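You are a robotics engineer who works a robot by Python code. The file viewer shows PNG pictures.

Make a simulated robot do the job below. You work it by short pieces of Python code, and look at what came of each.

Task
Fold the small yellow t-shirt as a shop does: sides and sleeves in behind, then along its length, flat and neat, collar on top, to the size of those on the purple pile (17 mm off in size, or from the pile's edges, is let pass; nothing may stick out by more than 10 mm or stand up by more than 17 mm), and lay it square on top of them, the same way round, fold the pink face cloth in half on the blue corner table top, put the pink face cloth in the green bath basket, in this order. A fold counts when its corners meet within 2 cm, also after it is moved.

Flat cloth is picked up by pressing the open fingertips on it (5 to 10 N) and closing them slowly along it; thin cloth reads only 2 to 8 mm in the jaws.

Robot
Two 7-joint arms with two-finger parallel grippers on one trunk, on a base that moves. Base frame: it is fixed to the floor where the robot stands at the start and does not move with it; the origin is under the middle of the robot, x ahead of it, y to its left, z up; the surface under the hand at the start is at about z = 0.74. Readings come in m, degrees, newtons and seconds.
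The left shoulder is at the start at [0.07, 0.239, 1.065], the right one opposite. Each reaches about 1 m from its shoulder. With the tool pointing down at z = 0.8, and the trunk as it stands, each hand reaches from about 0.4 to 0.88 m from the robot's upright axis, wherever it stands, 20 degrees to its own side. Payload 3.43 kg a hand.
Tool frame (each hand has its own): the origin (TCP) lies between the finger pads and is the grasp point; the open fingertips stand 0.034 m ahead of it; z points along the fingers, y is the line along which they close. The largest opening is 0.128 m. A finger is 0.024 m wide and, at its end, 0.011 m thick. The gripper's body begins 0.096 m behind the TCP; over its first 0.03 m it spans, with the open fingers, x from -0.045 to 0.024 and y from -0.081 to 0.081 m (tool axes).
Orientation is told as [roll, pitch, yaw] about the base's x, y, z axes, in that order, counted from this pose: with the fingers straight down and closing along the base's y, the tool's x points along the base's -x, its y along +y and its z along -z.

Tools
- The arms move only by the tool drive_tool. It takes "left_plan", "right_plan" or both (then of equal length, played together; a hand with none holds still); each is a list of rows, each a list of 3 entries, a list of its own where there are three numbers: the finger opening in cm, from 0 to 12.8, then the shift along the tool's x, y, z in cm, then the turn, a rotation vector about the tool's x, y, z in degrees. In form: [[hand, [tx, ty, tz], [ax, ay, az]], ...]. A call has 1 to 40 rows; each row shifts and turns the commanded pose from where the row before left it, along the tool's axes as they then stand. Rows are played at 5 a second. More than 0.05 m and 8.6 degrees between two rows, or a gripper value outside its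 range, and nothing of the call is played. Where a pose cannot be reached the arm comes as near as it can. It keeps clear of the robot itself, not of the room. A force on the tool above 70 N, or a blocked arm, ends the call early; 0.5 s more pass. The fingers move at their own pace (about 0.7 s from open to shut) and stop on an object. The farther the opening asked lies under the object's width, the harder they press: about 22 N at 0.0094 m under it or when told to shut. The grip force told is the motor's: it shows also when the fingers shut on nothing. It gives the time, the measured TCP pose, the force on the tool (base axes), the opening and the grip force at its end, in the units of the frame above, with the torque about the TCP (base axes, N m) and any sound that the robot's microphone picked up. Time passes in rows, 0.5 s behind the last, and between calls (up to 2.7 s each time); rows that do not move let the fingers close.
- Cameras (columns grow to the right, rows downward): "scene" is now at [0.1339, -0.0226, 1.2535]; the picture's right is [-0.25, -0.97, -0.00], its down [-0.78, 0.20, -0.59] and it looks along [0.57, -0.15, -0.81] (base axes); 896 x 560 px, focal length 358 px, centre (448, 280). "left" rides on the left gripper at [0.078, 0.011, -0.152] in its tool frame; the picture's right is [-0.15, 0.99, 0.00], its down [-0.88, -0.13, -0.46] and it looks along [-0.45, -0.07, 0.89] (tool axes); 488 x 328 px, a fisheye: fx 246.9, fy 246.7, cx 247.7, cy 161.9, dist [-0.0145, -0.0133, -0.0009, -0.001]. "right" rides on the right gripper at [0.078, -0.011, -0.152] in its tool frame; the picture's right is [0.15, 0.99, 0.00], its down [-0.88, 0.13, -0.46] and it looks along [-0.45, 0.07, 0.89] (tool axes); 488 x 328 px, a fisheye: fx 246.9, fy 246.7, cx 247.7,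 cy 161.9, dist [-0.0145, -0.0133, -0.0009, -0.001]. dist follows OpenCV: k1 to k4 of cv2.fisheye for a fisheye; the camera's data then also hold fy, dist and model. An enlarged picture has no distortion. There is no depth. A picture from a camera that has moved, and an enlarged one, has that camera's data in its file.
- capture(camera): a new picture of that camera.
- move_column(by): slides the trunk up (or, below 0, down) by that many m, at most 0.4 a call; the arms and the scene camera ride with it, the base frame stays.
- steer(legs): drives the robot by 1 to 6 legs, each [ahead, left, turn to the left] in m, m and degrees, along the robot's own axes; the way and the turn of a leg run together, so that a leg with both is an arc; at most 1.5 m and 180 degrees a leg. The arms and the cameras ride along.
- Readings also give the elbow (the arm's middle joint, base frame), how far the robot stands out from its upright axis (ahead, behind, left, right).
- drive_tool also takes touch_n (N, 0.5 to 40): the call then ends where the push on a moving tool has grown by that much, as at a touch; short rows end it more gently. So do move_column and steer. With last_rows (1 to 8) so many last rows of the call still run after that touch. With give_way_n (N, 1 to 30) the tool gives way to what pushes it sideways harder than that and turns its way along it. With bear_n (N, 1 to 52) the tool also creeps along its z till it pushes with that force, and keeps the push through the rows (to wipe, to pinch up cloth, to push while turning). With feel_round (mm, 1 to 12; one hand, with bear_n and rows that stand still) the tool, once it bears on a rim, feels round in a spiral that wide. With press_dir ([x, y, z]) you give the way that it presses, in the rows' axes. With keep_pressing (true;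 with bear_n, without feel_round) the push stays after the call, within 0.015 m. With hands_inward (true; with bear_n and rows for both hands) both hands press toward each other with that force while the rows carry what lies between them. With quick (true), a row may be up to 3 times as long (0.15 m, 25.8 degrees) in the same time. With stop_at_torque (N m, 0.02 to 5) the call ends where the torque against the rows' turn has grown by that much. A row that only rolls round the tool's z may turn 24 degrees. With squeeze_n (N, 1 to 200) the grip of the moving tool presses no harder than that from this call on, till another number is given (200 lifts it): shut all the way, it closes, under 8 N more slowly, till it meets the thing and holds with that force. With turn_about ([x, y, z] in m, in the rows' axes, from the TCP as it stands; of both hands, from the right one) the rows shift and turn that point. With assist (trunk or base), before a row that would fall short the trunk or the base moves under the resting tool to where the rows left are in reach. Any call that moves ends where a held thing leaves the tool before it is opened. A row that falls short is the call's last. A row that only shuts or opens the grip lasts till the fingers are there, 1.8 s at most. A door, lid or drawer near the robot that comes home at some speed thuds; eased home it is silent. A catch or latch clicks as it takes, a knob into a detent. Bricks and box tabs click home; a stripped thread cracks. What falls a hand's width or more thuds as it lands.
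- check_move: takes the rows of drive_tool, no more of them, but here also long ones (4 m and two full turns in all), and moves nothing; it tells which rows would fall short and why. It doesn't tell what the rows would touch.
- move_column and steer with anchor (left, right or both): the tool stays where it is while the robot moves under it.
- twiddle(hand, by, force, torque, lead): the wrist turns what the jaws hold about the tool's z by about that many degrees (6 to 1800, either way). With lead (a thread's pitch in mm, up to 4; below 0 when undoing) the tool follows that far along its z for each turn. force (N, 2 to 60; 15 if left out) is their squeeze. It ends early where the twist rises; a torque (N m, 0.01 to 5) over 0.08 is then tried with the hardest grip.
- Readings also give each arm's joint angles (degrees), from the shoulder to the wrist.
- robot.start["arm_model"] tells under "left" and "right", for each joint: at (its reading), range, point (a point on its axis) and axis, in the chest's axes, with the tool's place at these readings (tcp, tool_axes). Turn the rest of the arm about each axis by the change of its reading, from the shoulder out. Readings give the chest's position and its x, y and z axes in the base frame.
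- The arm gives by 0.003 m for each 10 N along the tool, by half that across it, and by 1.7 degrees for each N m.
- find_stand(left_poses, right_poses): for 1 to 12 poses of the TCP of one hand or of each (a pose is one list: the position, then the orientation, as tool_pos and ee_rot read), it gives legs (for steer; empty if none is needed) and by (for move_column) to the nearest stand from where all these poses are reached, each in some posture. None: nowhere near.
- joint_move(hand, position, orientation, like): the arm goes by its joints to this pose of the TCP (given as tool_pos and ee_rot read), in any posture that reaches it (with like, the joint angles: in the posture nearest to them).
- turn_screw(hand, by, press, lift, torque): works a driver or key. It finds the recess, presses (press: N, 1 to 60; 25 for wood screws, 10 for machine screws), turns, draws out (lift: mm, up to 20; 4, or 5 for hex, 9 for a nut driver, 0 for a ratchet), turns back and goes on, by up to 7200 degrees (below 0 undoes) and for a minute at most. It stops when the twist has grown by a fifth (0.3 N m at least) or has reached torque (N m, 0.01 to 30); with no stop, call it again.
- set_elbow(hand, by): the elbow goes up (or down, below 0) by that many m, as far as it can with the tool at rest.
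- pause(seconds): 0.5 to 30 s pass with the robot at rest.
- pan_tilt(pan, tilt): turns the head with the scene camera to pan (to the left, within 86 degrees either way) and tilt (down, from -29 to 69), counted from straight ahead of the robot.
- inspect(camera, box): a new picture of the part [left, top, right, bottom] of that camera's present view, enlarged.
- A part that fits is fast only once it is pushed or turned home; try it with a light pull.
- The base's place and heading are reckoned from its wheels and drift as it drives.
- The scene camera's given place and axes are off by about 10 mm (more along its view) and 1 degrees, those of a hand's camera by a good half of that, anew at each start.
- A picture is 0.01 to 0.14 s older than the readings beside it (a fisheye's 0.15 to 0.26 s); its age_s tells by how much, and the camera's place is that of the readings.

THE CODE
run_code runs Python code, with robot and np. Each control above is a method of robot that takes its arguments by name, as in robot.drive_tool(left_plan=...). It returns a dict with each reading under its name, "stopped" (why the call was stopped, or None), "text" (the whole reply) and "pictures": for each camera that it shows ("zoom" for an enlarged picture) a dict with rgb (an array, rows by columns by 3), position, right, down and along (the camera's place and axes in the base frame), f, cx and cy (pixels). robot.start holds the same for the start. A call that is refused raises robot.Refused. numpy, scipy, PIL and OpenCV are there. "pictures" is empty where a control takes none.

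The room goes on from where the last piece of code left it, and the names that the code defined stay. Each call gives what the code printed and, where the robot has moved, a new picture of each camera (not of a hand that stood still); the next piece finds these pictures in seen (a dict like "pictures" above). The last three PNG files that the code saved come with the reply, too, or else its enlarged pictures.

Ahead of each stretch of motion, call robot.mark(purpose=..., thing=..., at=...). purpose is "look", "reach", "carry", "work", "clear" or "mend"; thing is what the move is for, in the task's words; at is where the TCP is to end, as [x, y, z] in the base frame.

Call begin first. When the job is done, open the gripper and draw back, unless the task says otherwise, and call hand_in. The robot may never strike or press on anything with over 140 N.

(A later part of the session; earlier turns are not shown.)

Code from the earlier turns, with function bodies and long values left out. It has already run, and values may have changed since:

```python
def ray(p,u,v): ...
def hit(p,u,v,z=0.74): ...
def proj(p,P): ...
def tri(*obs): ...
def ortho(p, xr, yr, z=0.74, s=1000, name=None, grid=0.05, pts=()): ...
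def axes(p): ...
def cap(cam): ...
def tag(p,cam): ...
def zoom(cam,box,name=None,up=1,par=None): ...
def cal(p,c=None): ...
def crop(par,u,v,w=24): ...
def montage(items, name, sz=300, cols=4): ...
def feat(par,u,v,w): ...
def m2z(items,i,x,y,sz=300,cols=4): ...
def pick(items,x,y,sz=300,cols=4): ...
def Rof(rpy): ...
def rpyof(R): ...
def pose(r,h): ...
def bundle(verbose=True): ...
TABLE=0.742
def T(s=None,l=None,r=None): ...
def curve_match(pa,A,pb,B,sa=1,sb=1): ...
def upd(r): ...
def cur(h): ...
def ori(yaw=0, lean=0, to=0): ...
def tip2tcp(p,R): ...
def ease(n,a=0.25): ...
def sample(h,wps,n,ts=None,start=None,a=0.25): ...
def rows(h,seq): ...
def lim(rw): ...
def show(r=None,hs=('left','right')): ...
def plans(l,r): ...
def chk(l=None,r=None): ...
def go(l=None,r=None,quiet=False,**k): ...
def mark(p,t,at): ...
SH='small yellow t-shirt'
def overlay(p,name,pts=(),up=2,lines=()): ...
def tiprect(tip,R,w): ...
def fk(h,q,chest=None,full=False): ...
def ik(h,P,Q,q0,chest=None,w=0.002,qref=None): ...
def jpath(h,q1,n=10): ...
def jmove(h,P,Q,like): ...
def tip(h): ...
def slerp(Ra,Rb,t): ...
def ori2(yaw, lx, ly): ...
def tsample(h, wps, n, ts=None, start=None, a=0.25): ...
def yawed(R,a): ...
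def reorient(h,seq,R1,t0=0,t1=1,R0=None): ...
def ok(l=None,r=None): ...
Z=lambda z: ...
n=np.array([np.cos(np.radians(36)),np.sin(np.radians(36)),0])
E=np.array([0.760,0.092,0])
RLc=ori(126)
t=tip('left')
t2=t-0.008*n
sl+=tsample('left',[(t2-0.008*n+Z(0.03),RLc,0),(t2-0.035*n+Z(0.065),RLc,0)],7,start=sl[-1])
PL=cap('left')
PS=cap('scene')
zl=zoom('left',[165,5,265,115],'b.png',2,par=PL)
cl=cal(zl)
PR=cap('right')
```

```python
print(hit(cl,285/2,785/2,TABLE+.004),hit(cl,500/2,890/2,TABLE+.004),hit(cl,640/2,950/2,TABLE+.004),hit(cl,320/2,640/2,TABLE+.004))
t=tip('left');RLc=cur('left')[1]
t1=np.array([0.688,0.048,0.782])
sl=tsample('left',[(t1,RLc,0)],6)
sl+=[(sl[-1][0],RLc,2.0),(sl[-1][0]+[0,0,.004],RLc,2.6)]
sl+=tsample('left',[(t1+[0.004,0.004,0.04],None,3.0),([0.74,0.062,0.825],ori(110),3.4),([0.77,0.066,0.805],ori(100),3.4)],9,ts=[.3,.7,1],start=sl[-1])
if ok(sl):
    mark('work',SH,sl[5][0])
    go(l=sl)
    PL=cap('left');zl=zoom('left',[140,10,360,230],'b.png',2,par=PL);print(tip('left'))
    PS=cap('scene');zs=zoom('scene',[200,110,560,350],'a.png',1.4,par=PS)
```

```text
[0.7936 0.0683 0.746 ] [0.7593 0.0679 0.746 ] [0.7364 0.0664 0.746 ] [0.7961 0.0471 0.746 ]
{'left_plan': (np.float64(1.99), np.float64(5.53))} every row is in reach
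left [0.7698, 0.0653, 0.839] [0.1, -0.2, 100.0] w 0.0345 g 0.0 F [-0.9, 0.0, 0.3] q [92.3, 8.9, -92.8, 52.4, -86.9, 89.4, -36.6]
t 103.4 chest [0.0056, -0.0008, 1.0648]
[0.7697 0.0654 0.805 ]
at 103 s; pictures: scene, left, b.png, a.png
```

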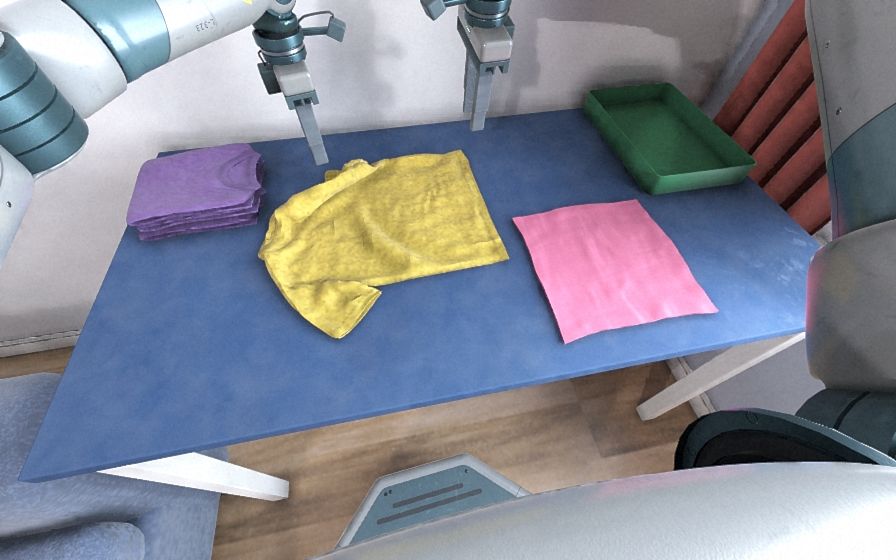

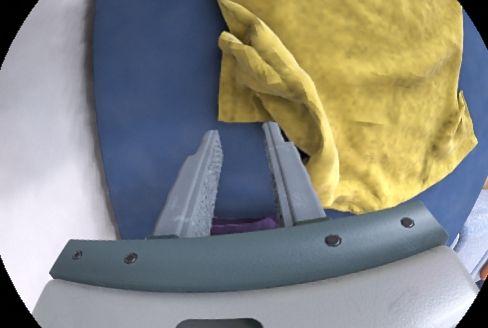

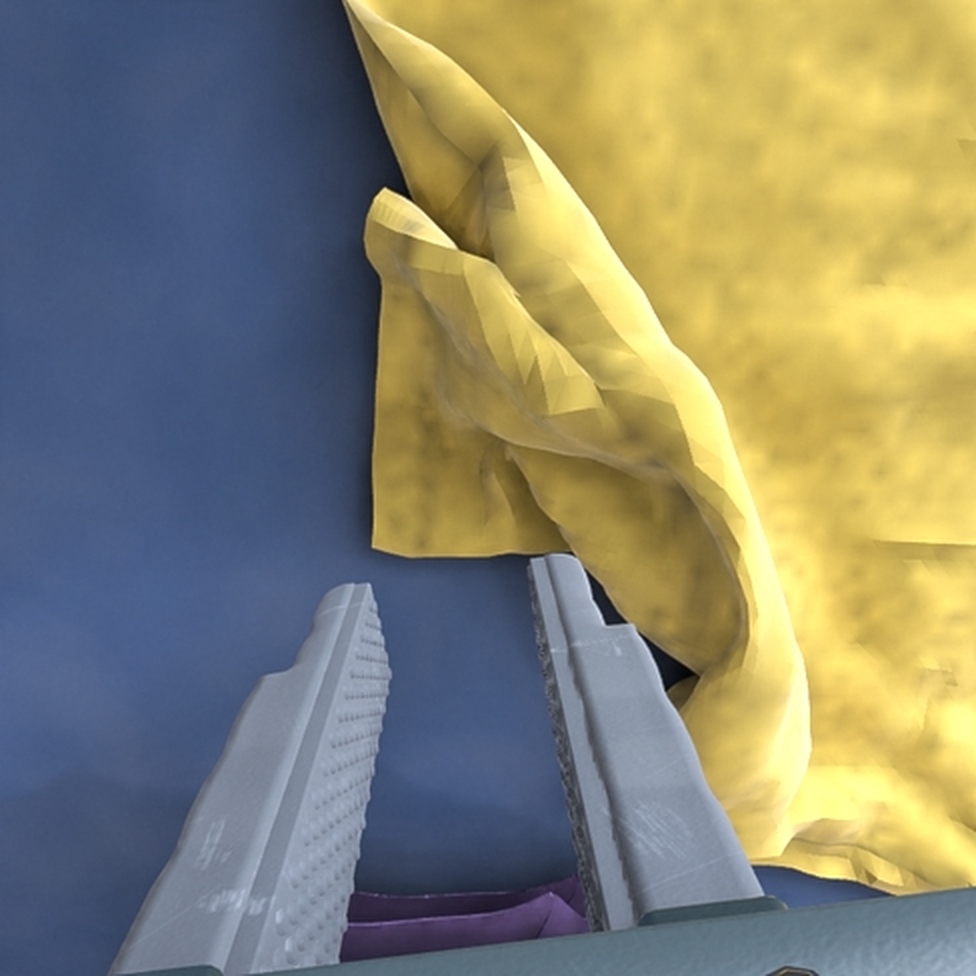

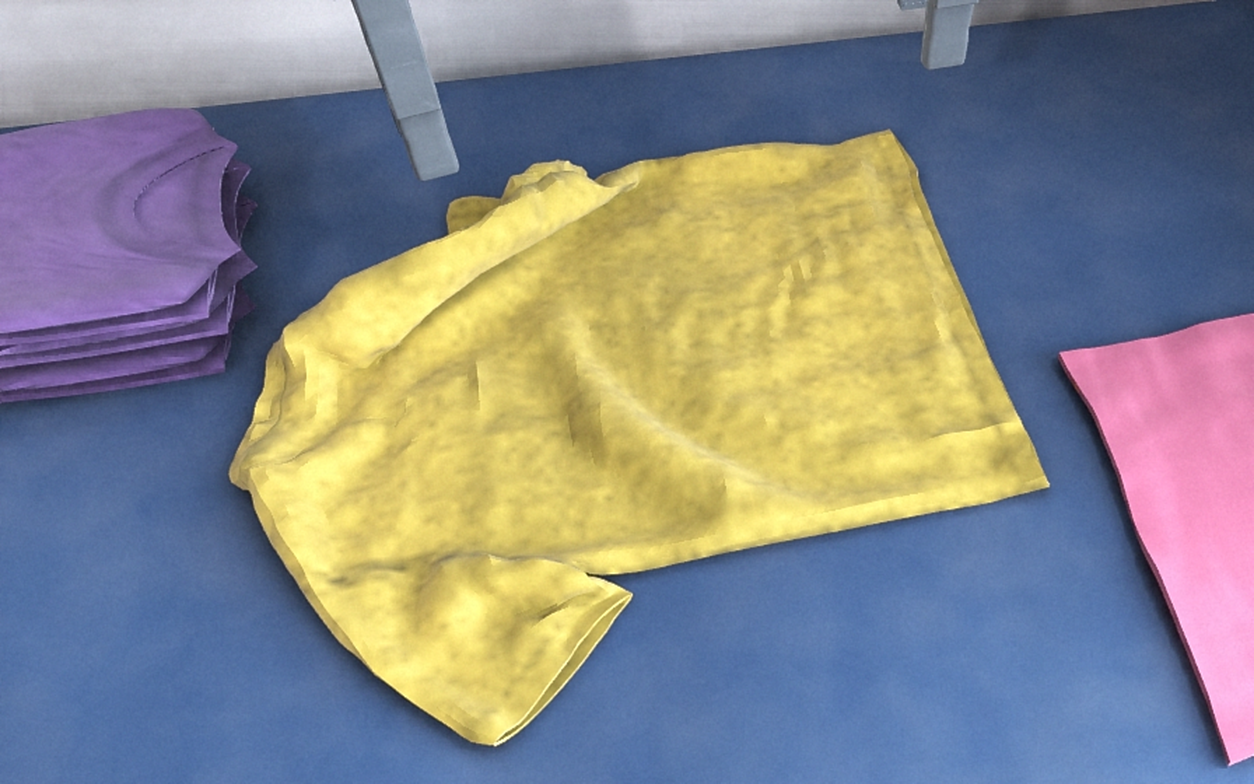

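```python
cl=cal(zl)
ortho(cl,(0.66,0.84),(-0.04,0.16),z=TABLE+.004,s=4500,name='a.png',grid=0.01);
for u,v in[(373,547),(550,555),(510,455),(440,400),(380,290)]: print(hit(cl,u/2,v/2,TABLE+.004))
```

```text
[0.7949 0.0666 0.746 ]
[0.7433 0.068  0.746 ]
[0.7562 0.0396 0.746 ]
[0.7756 0.0254 0.746 ]
[ 0.791 -0.001  0.746]
at 103 s; pictures: a.png
```

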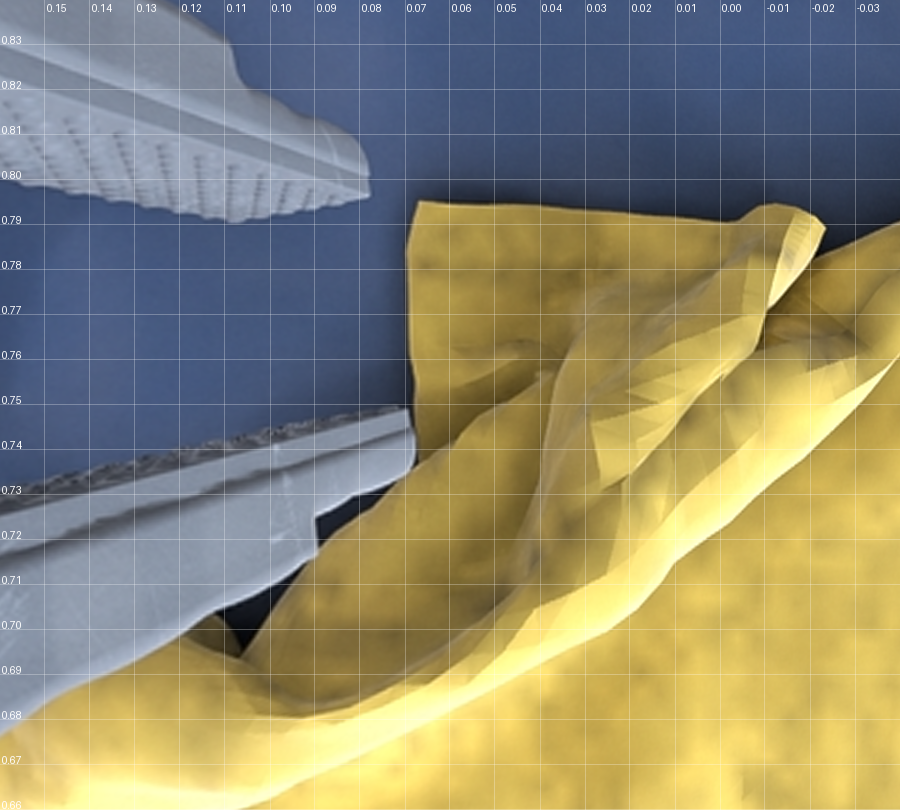

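```python
def pinch(h,P,R,w,n_app=6,F=6,via=None,zc=0.7475,nclose=6):
    P=np.array([P[0],P[1],zc])
    wps=([(via,R,w)] if via is not None else [])+[(P+Z(0.02),R,w),(P,R,w)]
    s=tsample(h,wps,n_app)
    go(**{h[0]:s},quiet=True)
    p,Q=cur(h)
    s=[(p,Q,w)]*3+[(p,Q,w*(1-(i+1)/nclose)) for i in range(nclose)]+[(p,Q,0)]
    o=go(**{h[0]:s},bear_n=F);print('tip',tip(h));return o
mark('reach',SH,[0.7765,0.060,0.778])
pinch('left',[0.7765,0.060],ori(90),2.5)
PL=cap('left');zl=zoom('left',[170,50,330,210],'b.png',2,par=PL)
PS=cap('scene');zs2=zoom('scene',[280,135,390,205],'a.png',1.2,par=PS)
```

```text
left [0.7773, 0.0596, 0.7765] [-0.2, 0.2, 89.9] w 0.002 g 21.9 F [-0.3, -0.3, 5.0] q [87.5, 7.0, -93.9, 48.4, -89.2, 84.7, -48.6]
t 108.8 chest [0.0051, -0.0009, 1.0647]
tip [0.7774 0.0595 0.7425]
at 109 s; pictures: scene, left, b.png, a.png
```

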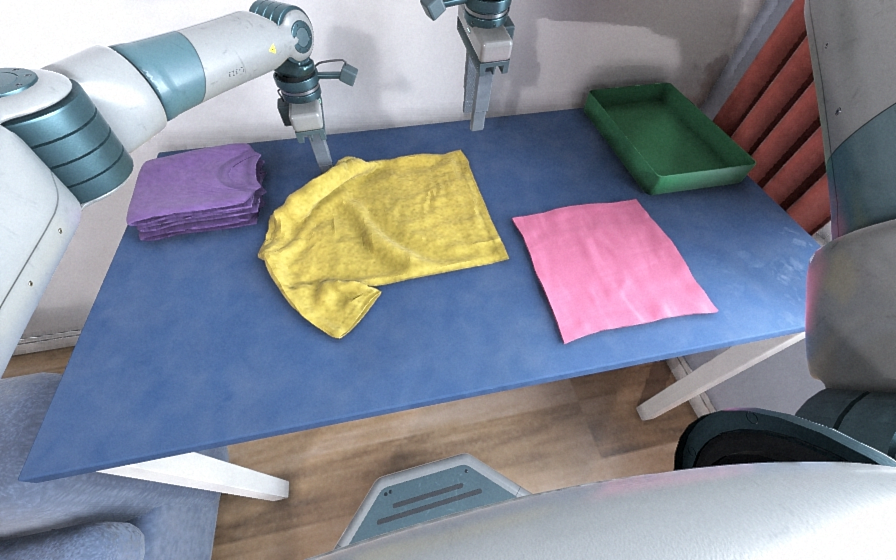

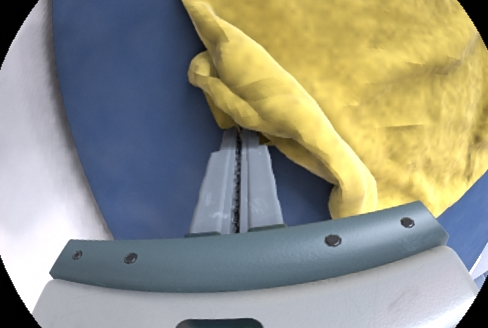

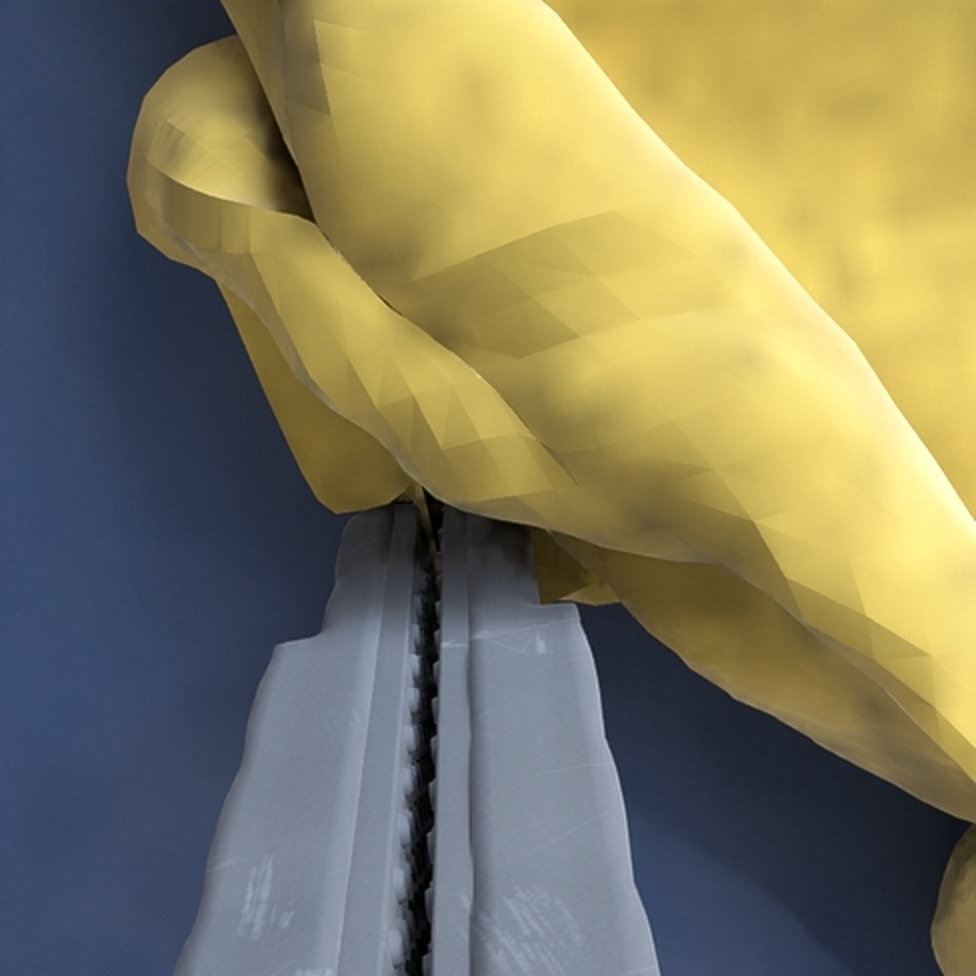

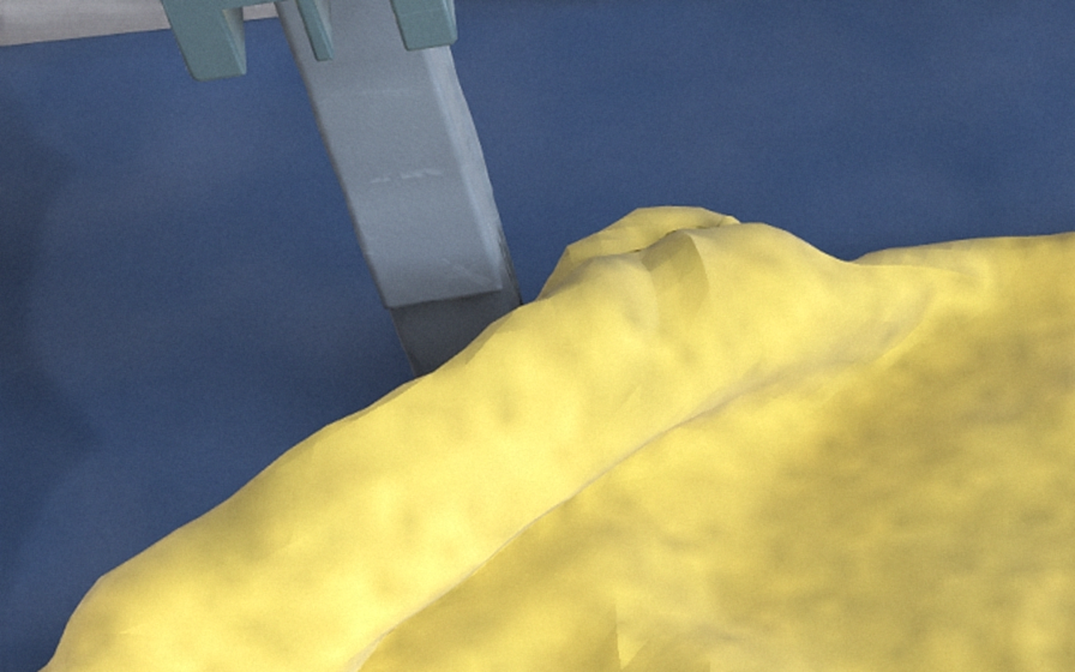

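```python
t=tip('left')
sl=tsample('left',[(t+[0.012,0.003,0.018],ori(90,5,0),0),([0.842,0.072,0.795],ori(90,20,0),0)],9,ts=[.25,1])
if ok(sl):
    mark('work',SH,sl[-1][0])
    go(l=sl)
    PL=cap('left');zl=zoom('left',[200,0,440,240],'b.png',2,par=PL)
    PS=cap('scene');zs=zoom('scene',[200,110,560,350],'a.png',1.4,par=PS)
```

```text
{'left_plan': (np.float64(1.03), np.float64(2.71))} every row is in reach
left [0.8297, 0.0717, 0.8239] [-20.0, -0.1, 89.9] w 0.002 g 21.4 F [-0.3, -0.3, 0.9] q [91.5, 12.5, -96.2, 60.9, -101.6, 72.5, -38.9]
t 111.1 chest [0.0056, -0.0007, 1.0647]
at 111 s; pictures: scene, left, b.png, a.png
```

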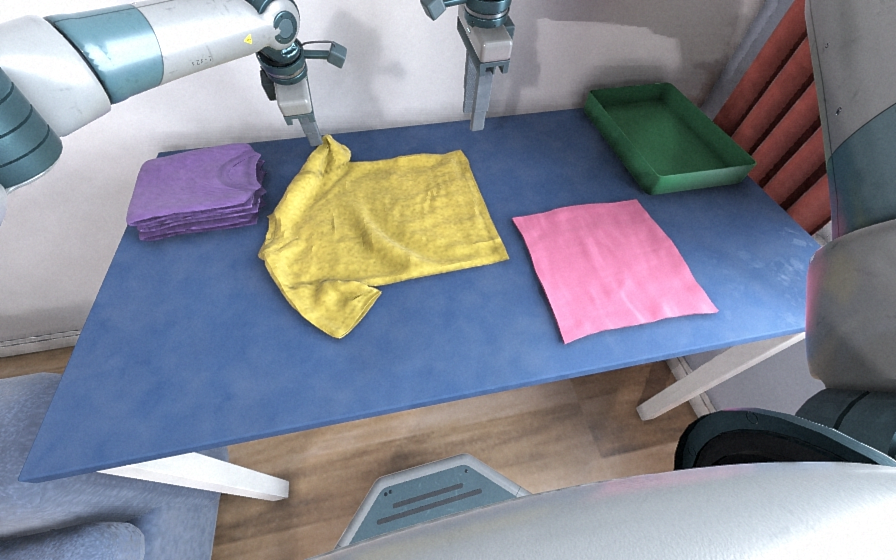

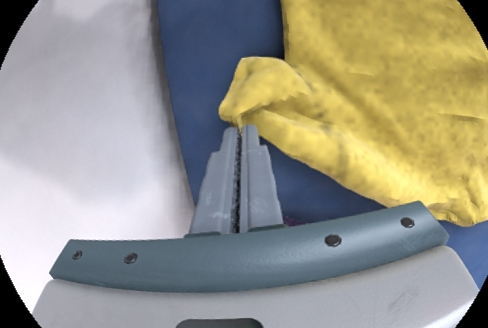

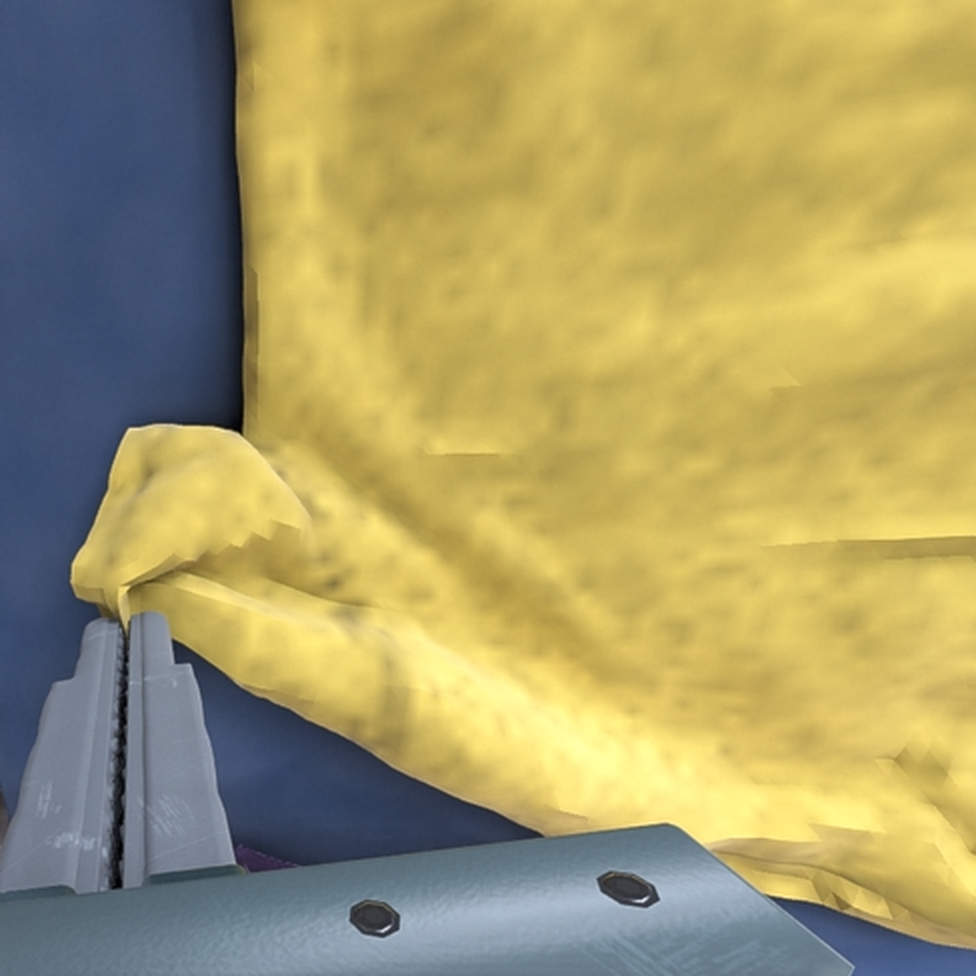

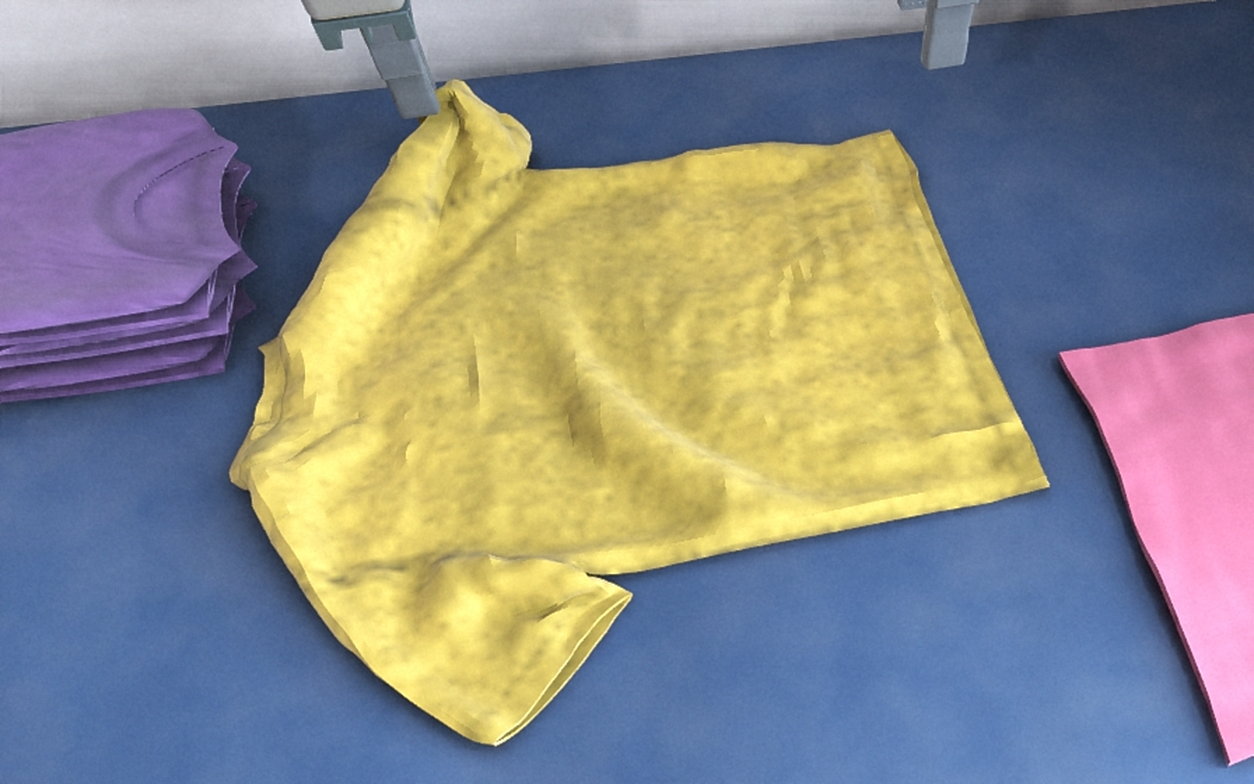

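```python
zs2=zoom('scene',[265,120,385,215],'a.png',1.4,par=PS)
zl2=zoom('left',[205,40,325,160],'b.png',2,par=PL)
ortho(cal(zs),(0.36,0.94),(-0.30,0.28),z=TABLE+.004,s=1900,name='c.png',grid=0.05);
```

```text
at 111 s; pictures: a.png, b.png, c.png
```

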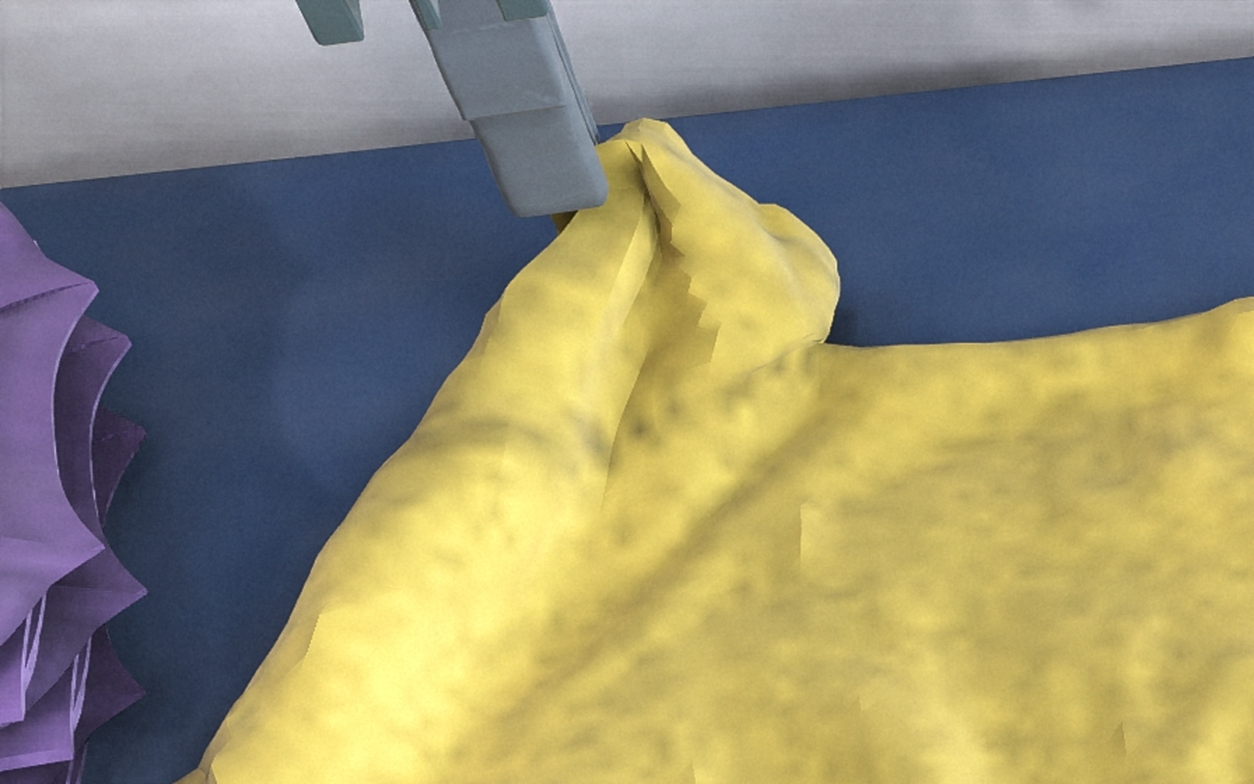

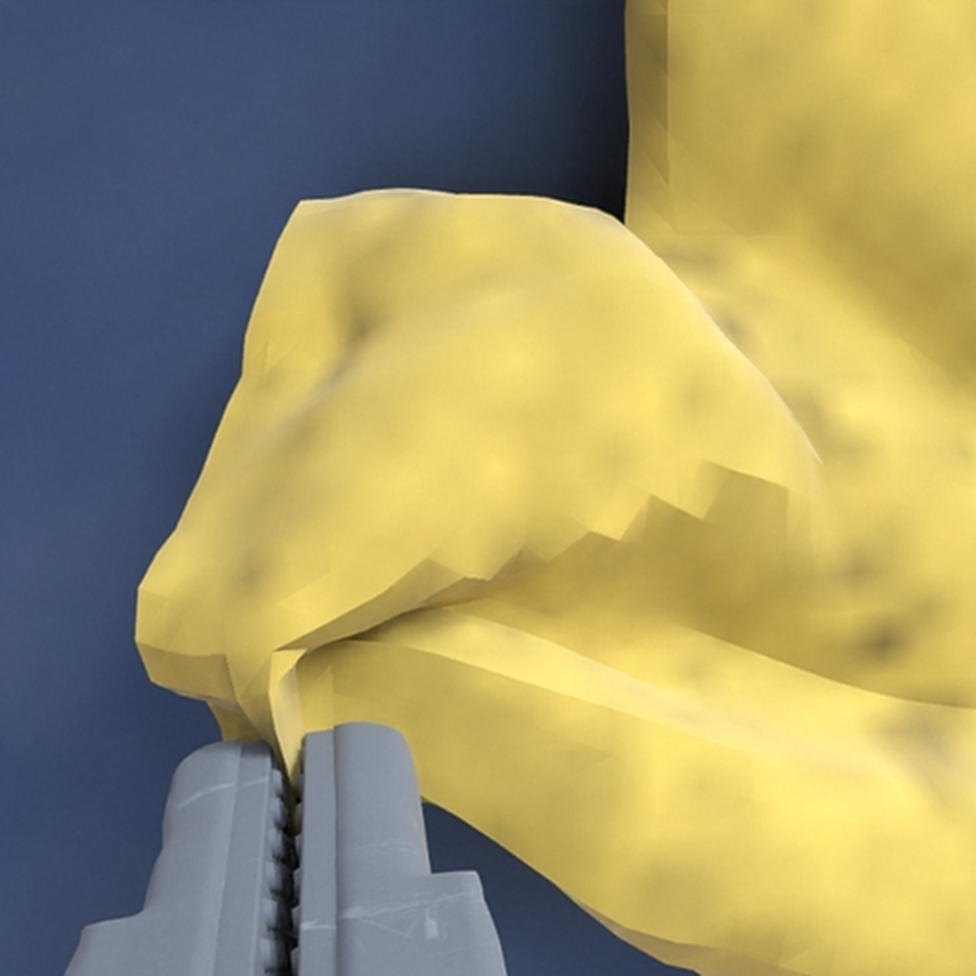

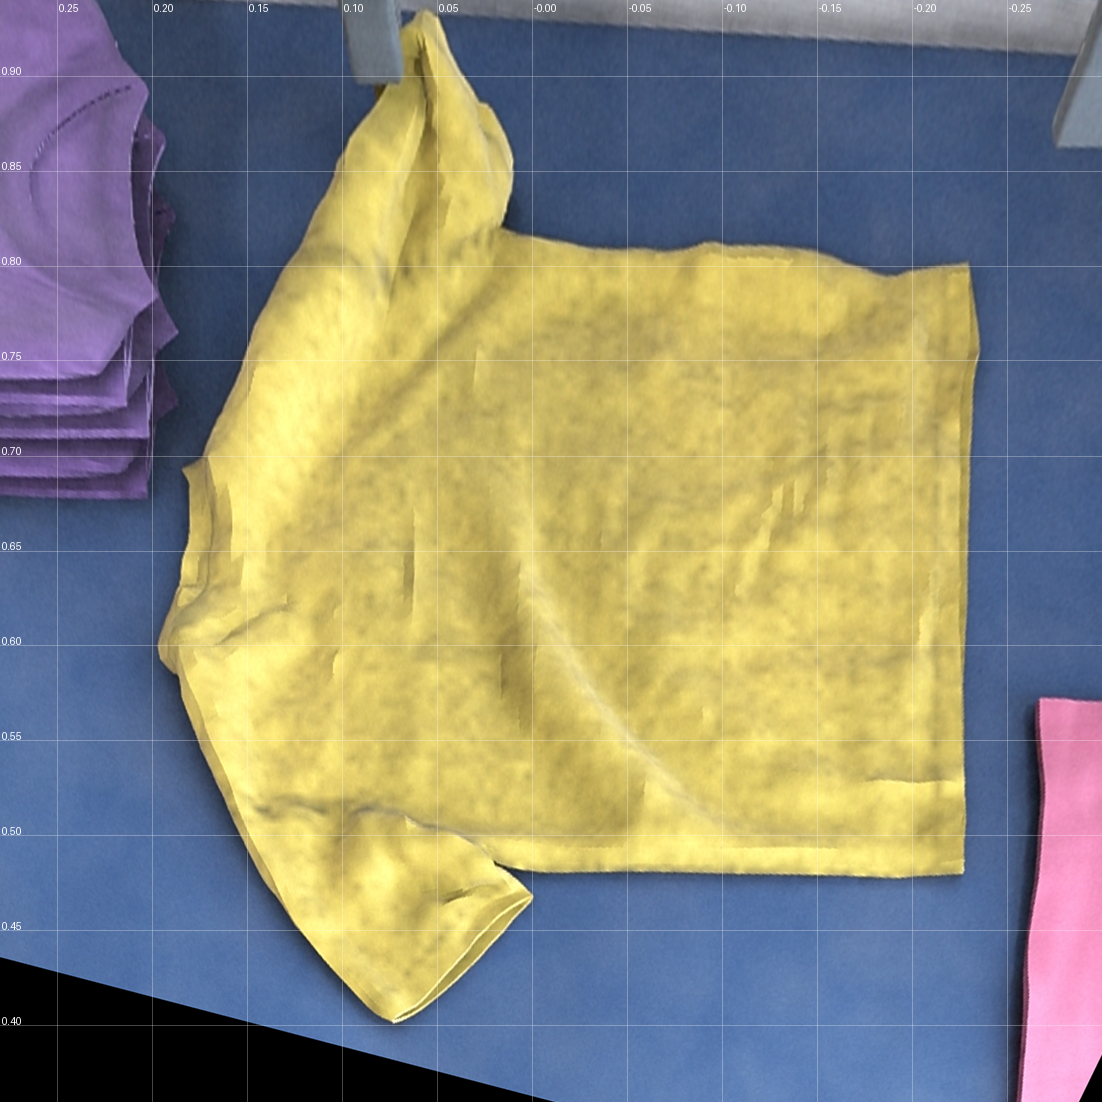

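```python
PR=cap('right')
zr=zoom('right',[200,0,360,160],None,par=PR);zr2=zoom('right',[20,0,220,160],None,par=PR)
a=ortho(cal(zr),(0.70,0.84),(-0.26,-0.08),z=TABLE+.004,s=4500,name='a.png',grid=0.01)
b=ortho(cal(PR),(0.44,0.84),(-0.26,-0.04),z=TABLE+.004,s=2500,name='b.png',grid=0.02)
```

```text
at 111 s; pictures: a.png, b.png
```

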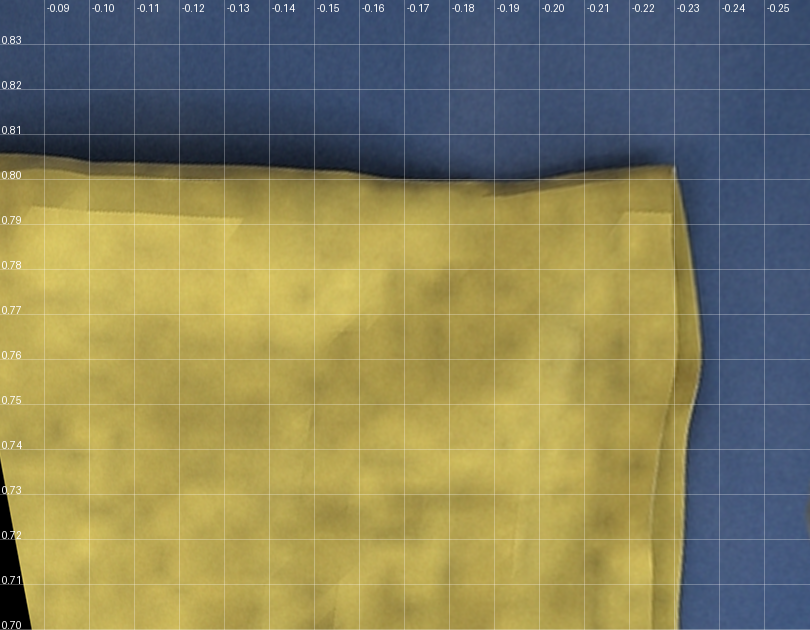

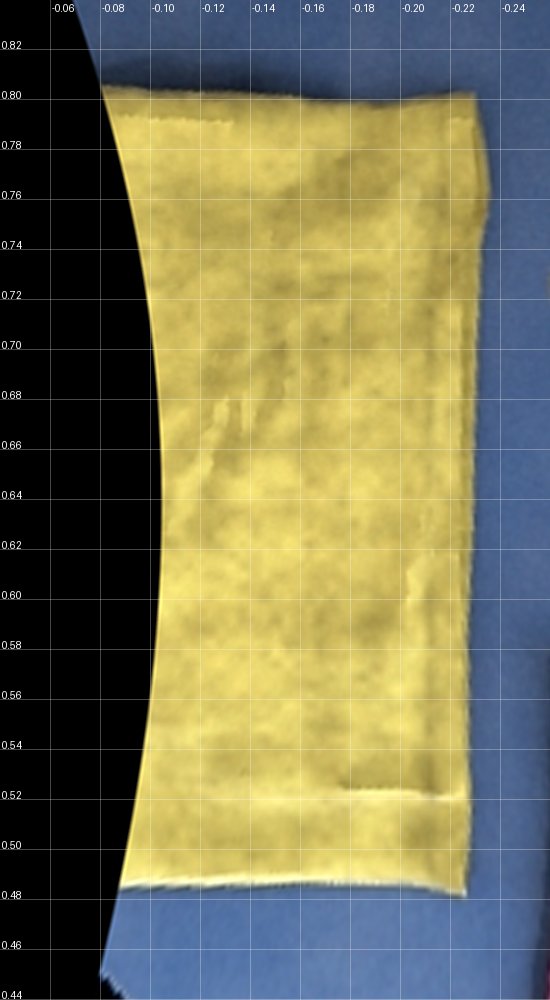

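```python
mark('reach',SH,[0.7865,-0.212,0.777])
pinch('right',[0.7865,-0.212],ori(-90),2.6,n_app=7)
PR=cap('right');zr=zoom('right',[170,50,330,210],'b.png',2,par=PR)
PS=cap('scene');zs2=zoom('scene',[410,120,520,190],'a.png',1.2,par=PS)
```

```text
right [0.7873, -0.211, 0.7766] [0.0, -0.1, -90.1] w 0.0045 g 21.8 F [-0.5, -0.2, 5.8] q [97.6, 18.0, -120.3, 53.0, -66.7, 72.6, -60.4]
t 117.1 chest [0.0051, -0.0002, 1.0648]
tip [ 0.7873 -0.2111  0.7426]
at 117 s; pictures: scene, right, b.png, a.png
```

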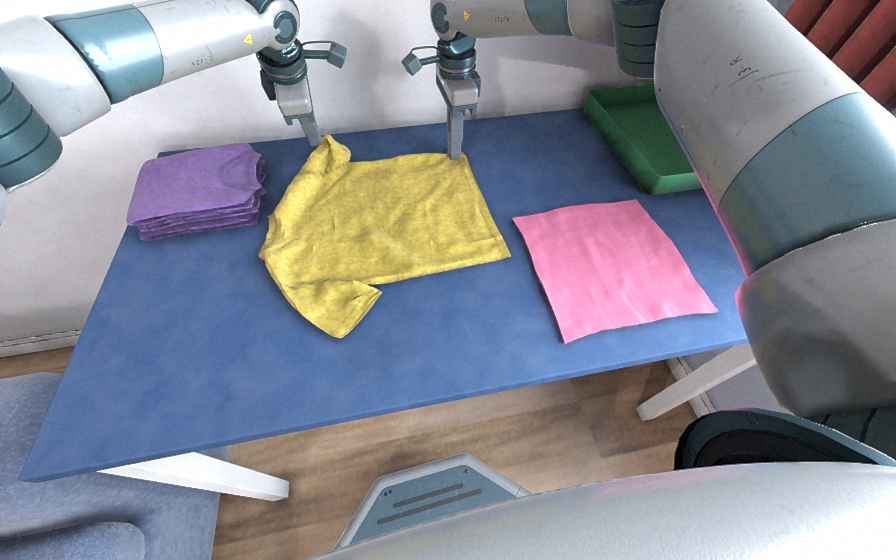

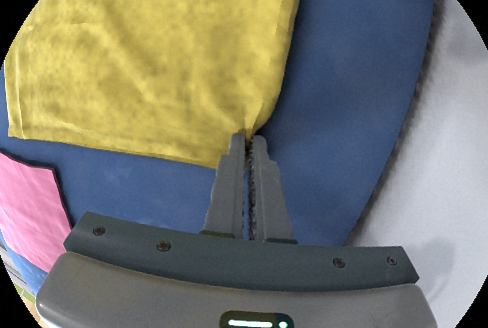

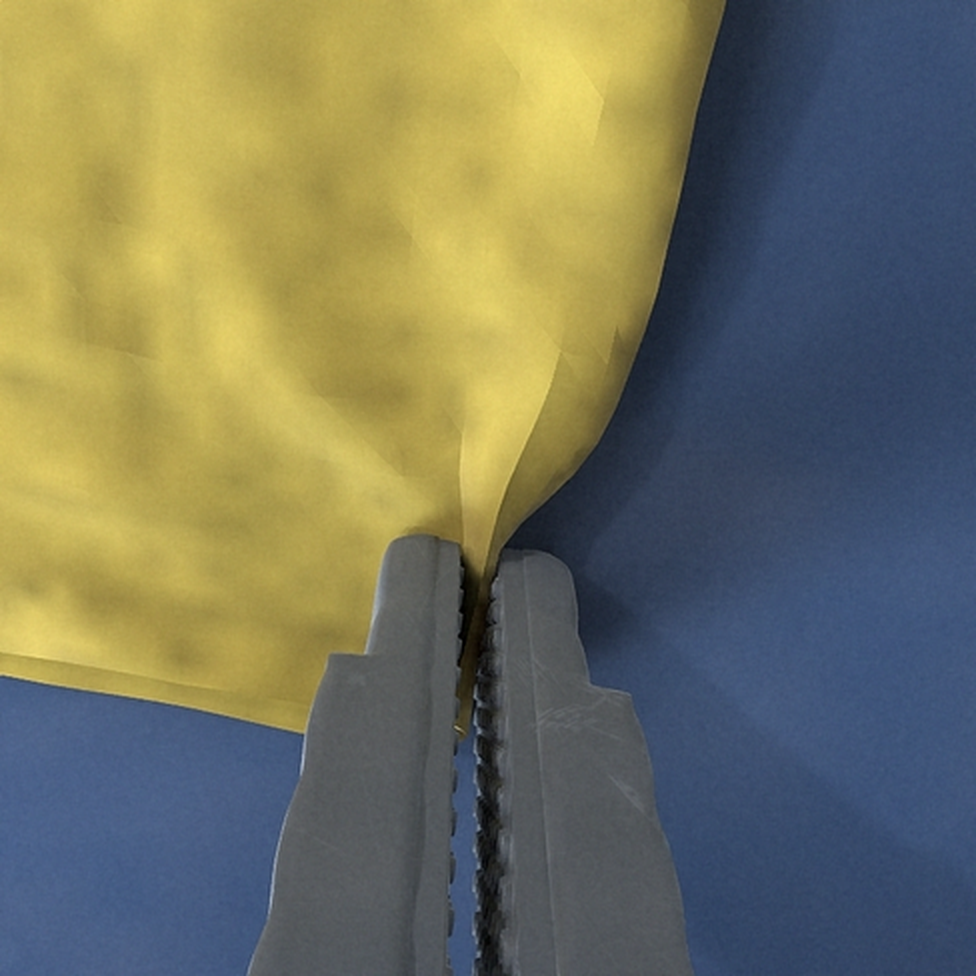

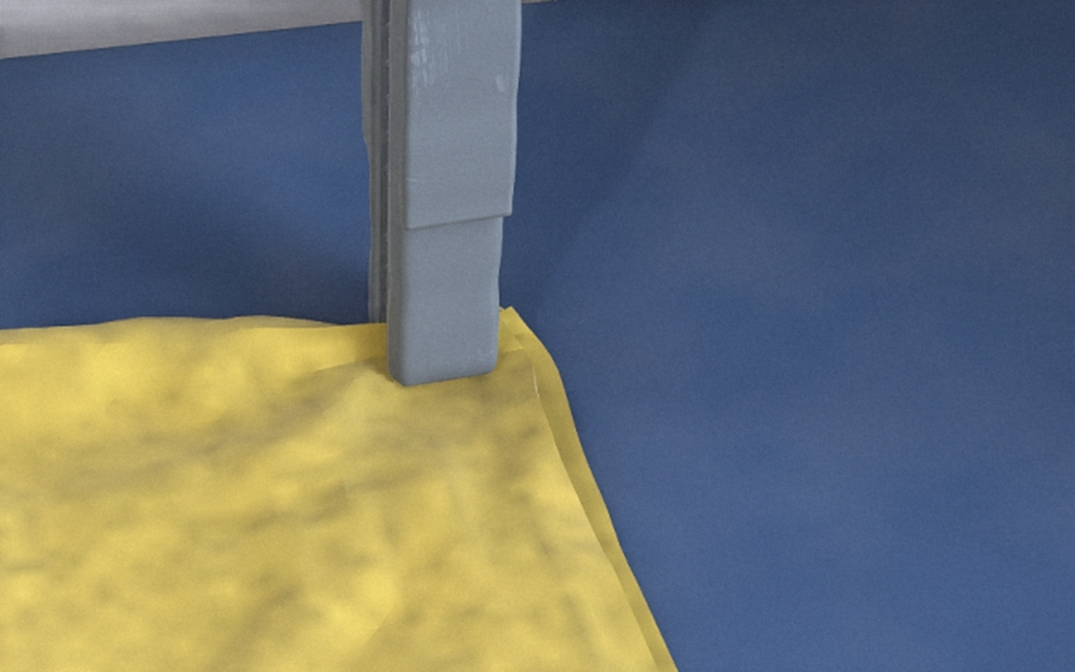

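```python
zs=zoom('scene',[200,110,560,350],None,1.4,par=PS)
ortho(cal(zs),(0.36,0.88),(-0.28,0.24),z=TABLE+.004,s=2100,name='c.png',grid=0.02);
```

```text
at 117 s; pictures: c.png
```

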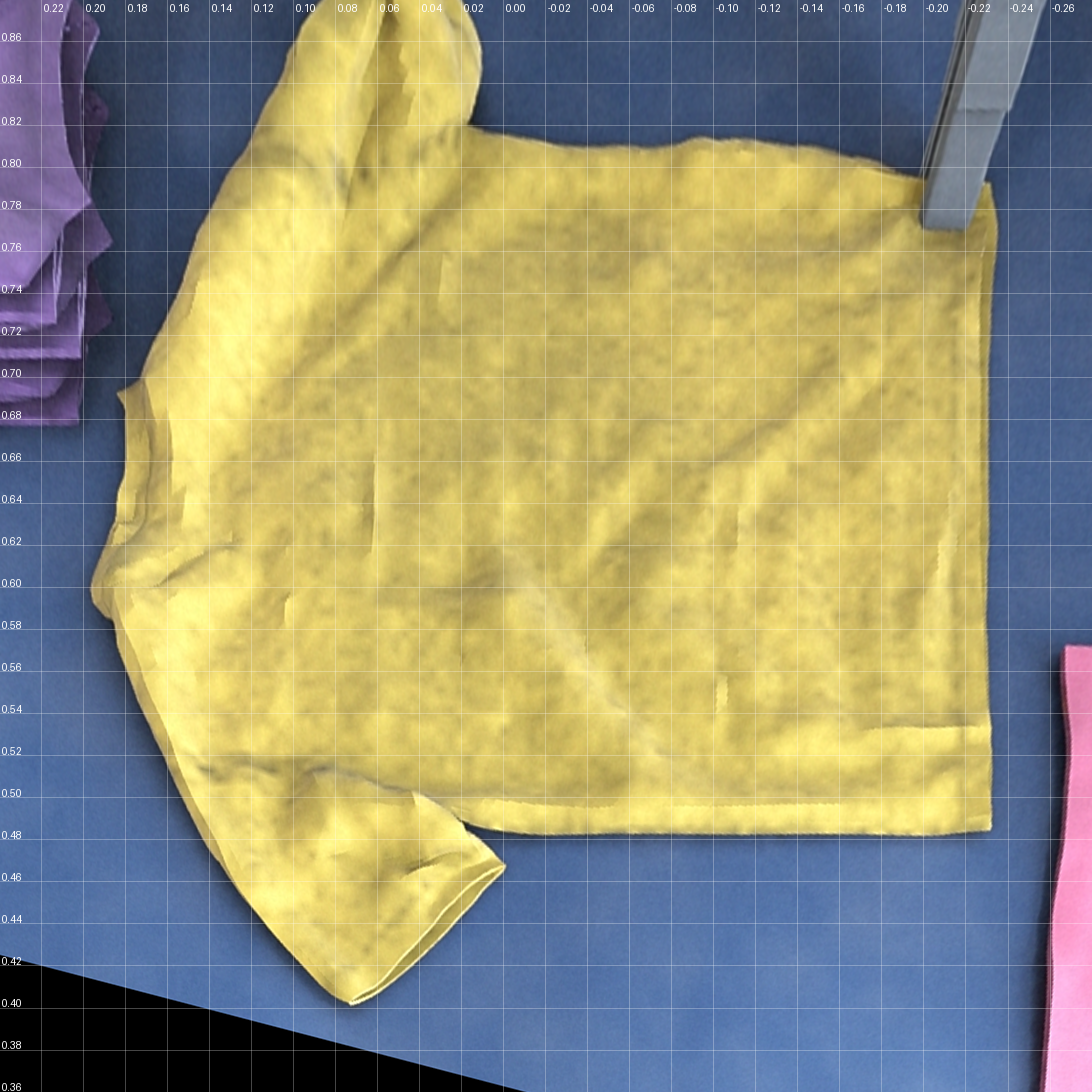

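```python
ts=[.25,.5,.76,1]
sl=tsample('left',[([0.803,0.078,0.835],ori(92,12,0),0),([0.735,0.085,0.857],ori(100,12,10),0),([0.662,0.087,0.825],ori(118,28,28),0),([0.615,0.087,0.768],ori(130,42,40),0)],18,ts=ts)
sr=tsample('right',[([0.775,-0.213,0.773],ori(-90,3,0),0),([0.733,-0.216,0.792],ori(-90,12,0),0),([0.696,-0.216,0.779],ori(-90,30,0),0),([0.681,-0.216,0.762],ori(-90,45,0),0)],18,ts=ts)
if ok(sl,sr):
    mark('work',SH,sl[-1][0])
    go(l=sl,r=sr)
    PL=cap('left');PR=cap('right')
    PS=cap('scene');zs=zoom('scene',[220,120,540,350],'a.png',1.4,par=PS)
```

```text
{'left_plan': (np.float64(2.41), np.float64(6.27)), 'right_plan': (np.float64(1.57), np.float64(4.69))} every row is in reach
left [0.5983, 0.0724, 0.7941] [-41.7, -0.1, 130.2] w 0.002 g 21.7 F [1.7, -0.8, 1.6] q [96.0, 10.1, -112.3, 110.8, -117.9, 101.3, 52.7]
right [0.6559, -0.2171, 0.7832] [45.1, -0.2, -89.8] w 0.0043 g 22.1 F [1.0, -2.1, 2.2] q [99.8, 42.1, -123.6, 122.9, -149.4, 65.4, 13.5]
t 121.3 chest [0.0046, -0.001, 1.0671]
at 121 s; pictures: scene, right, left, a.png
```

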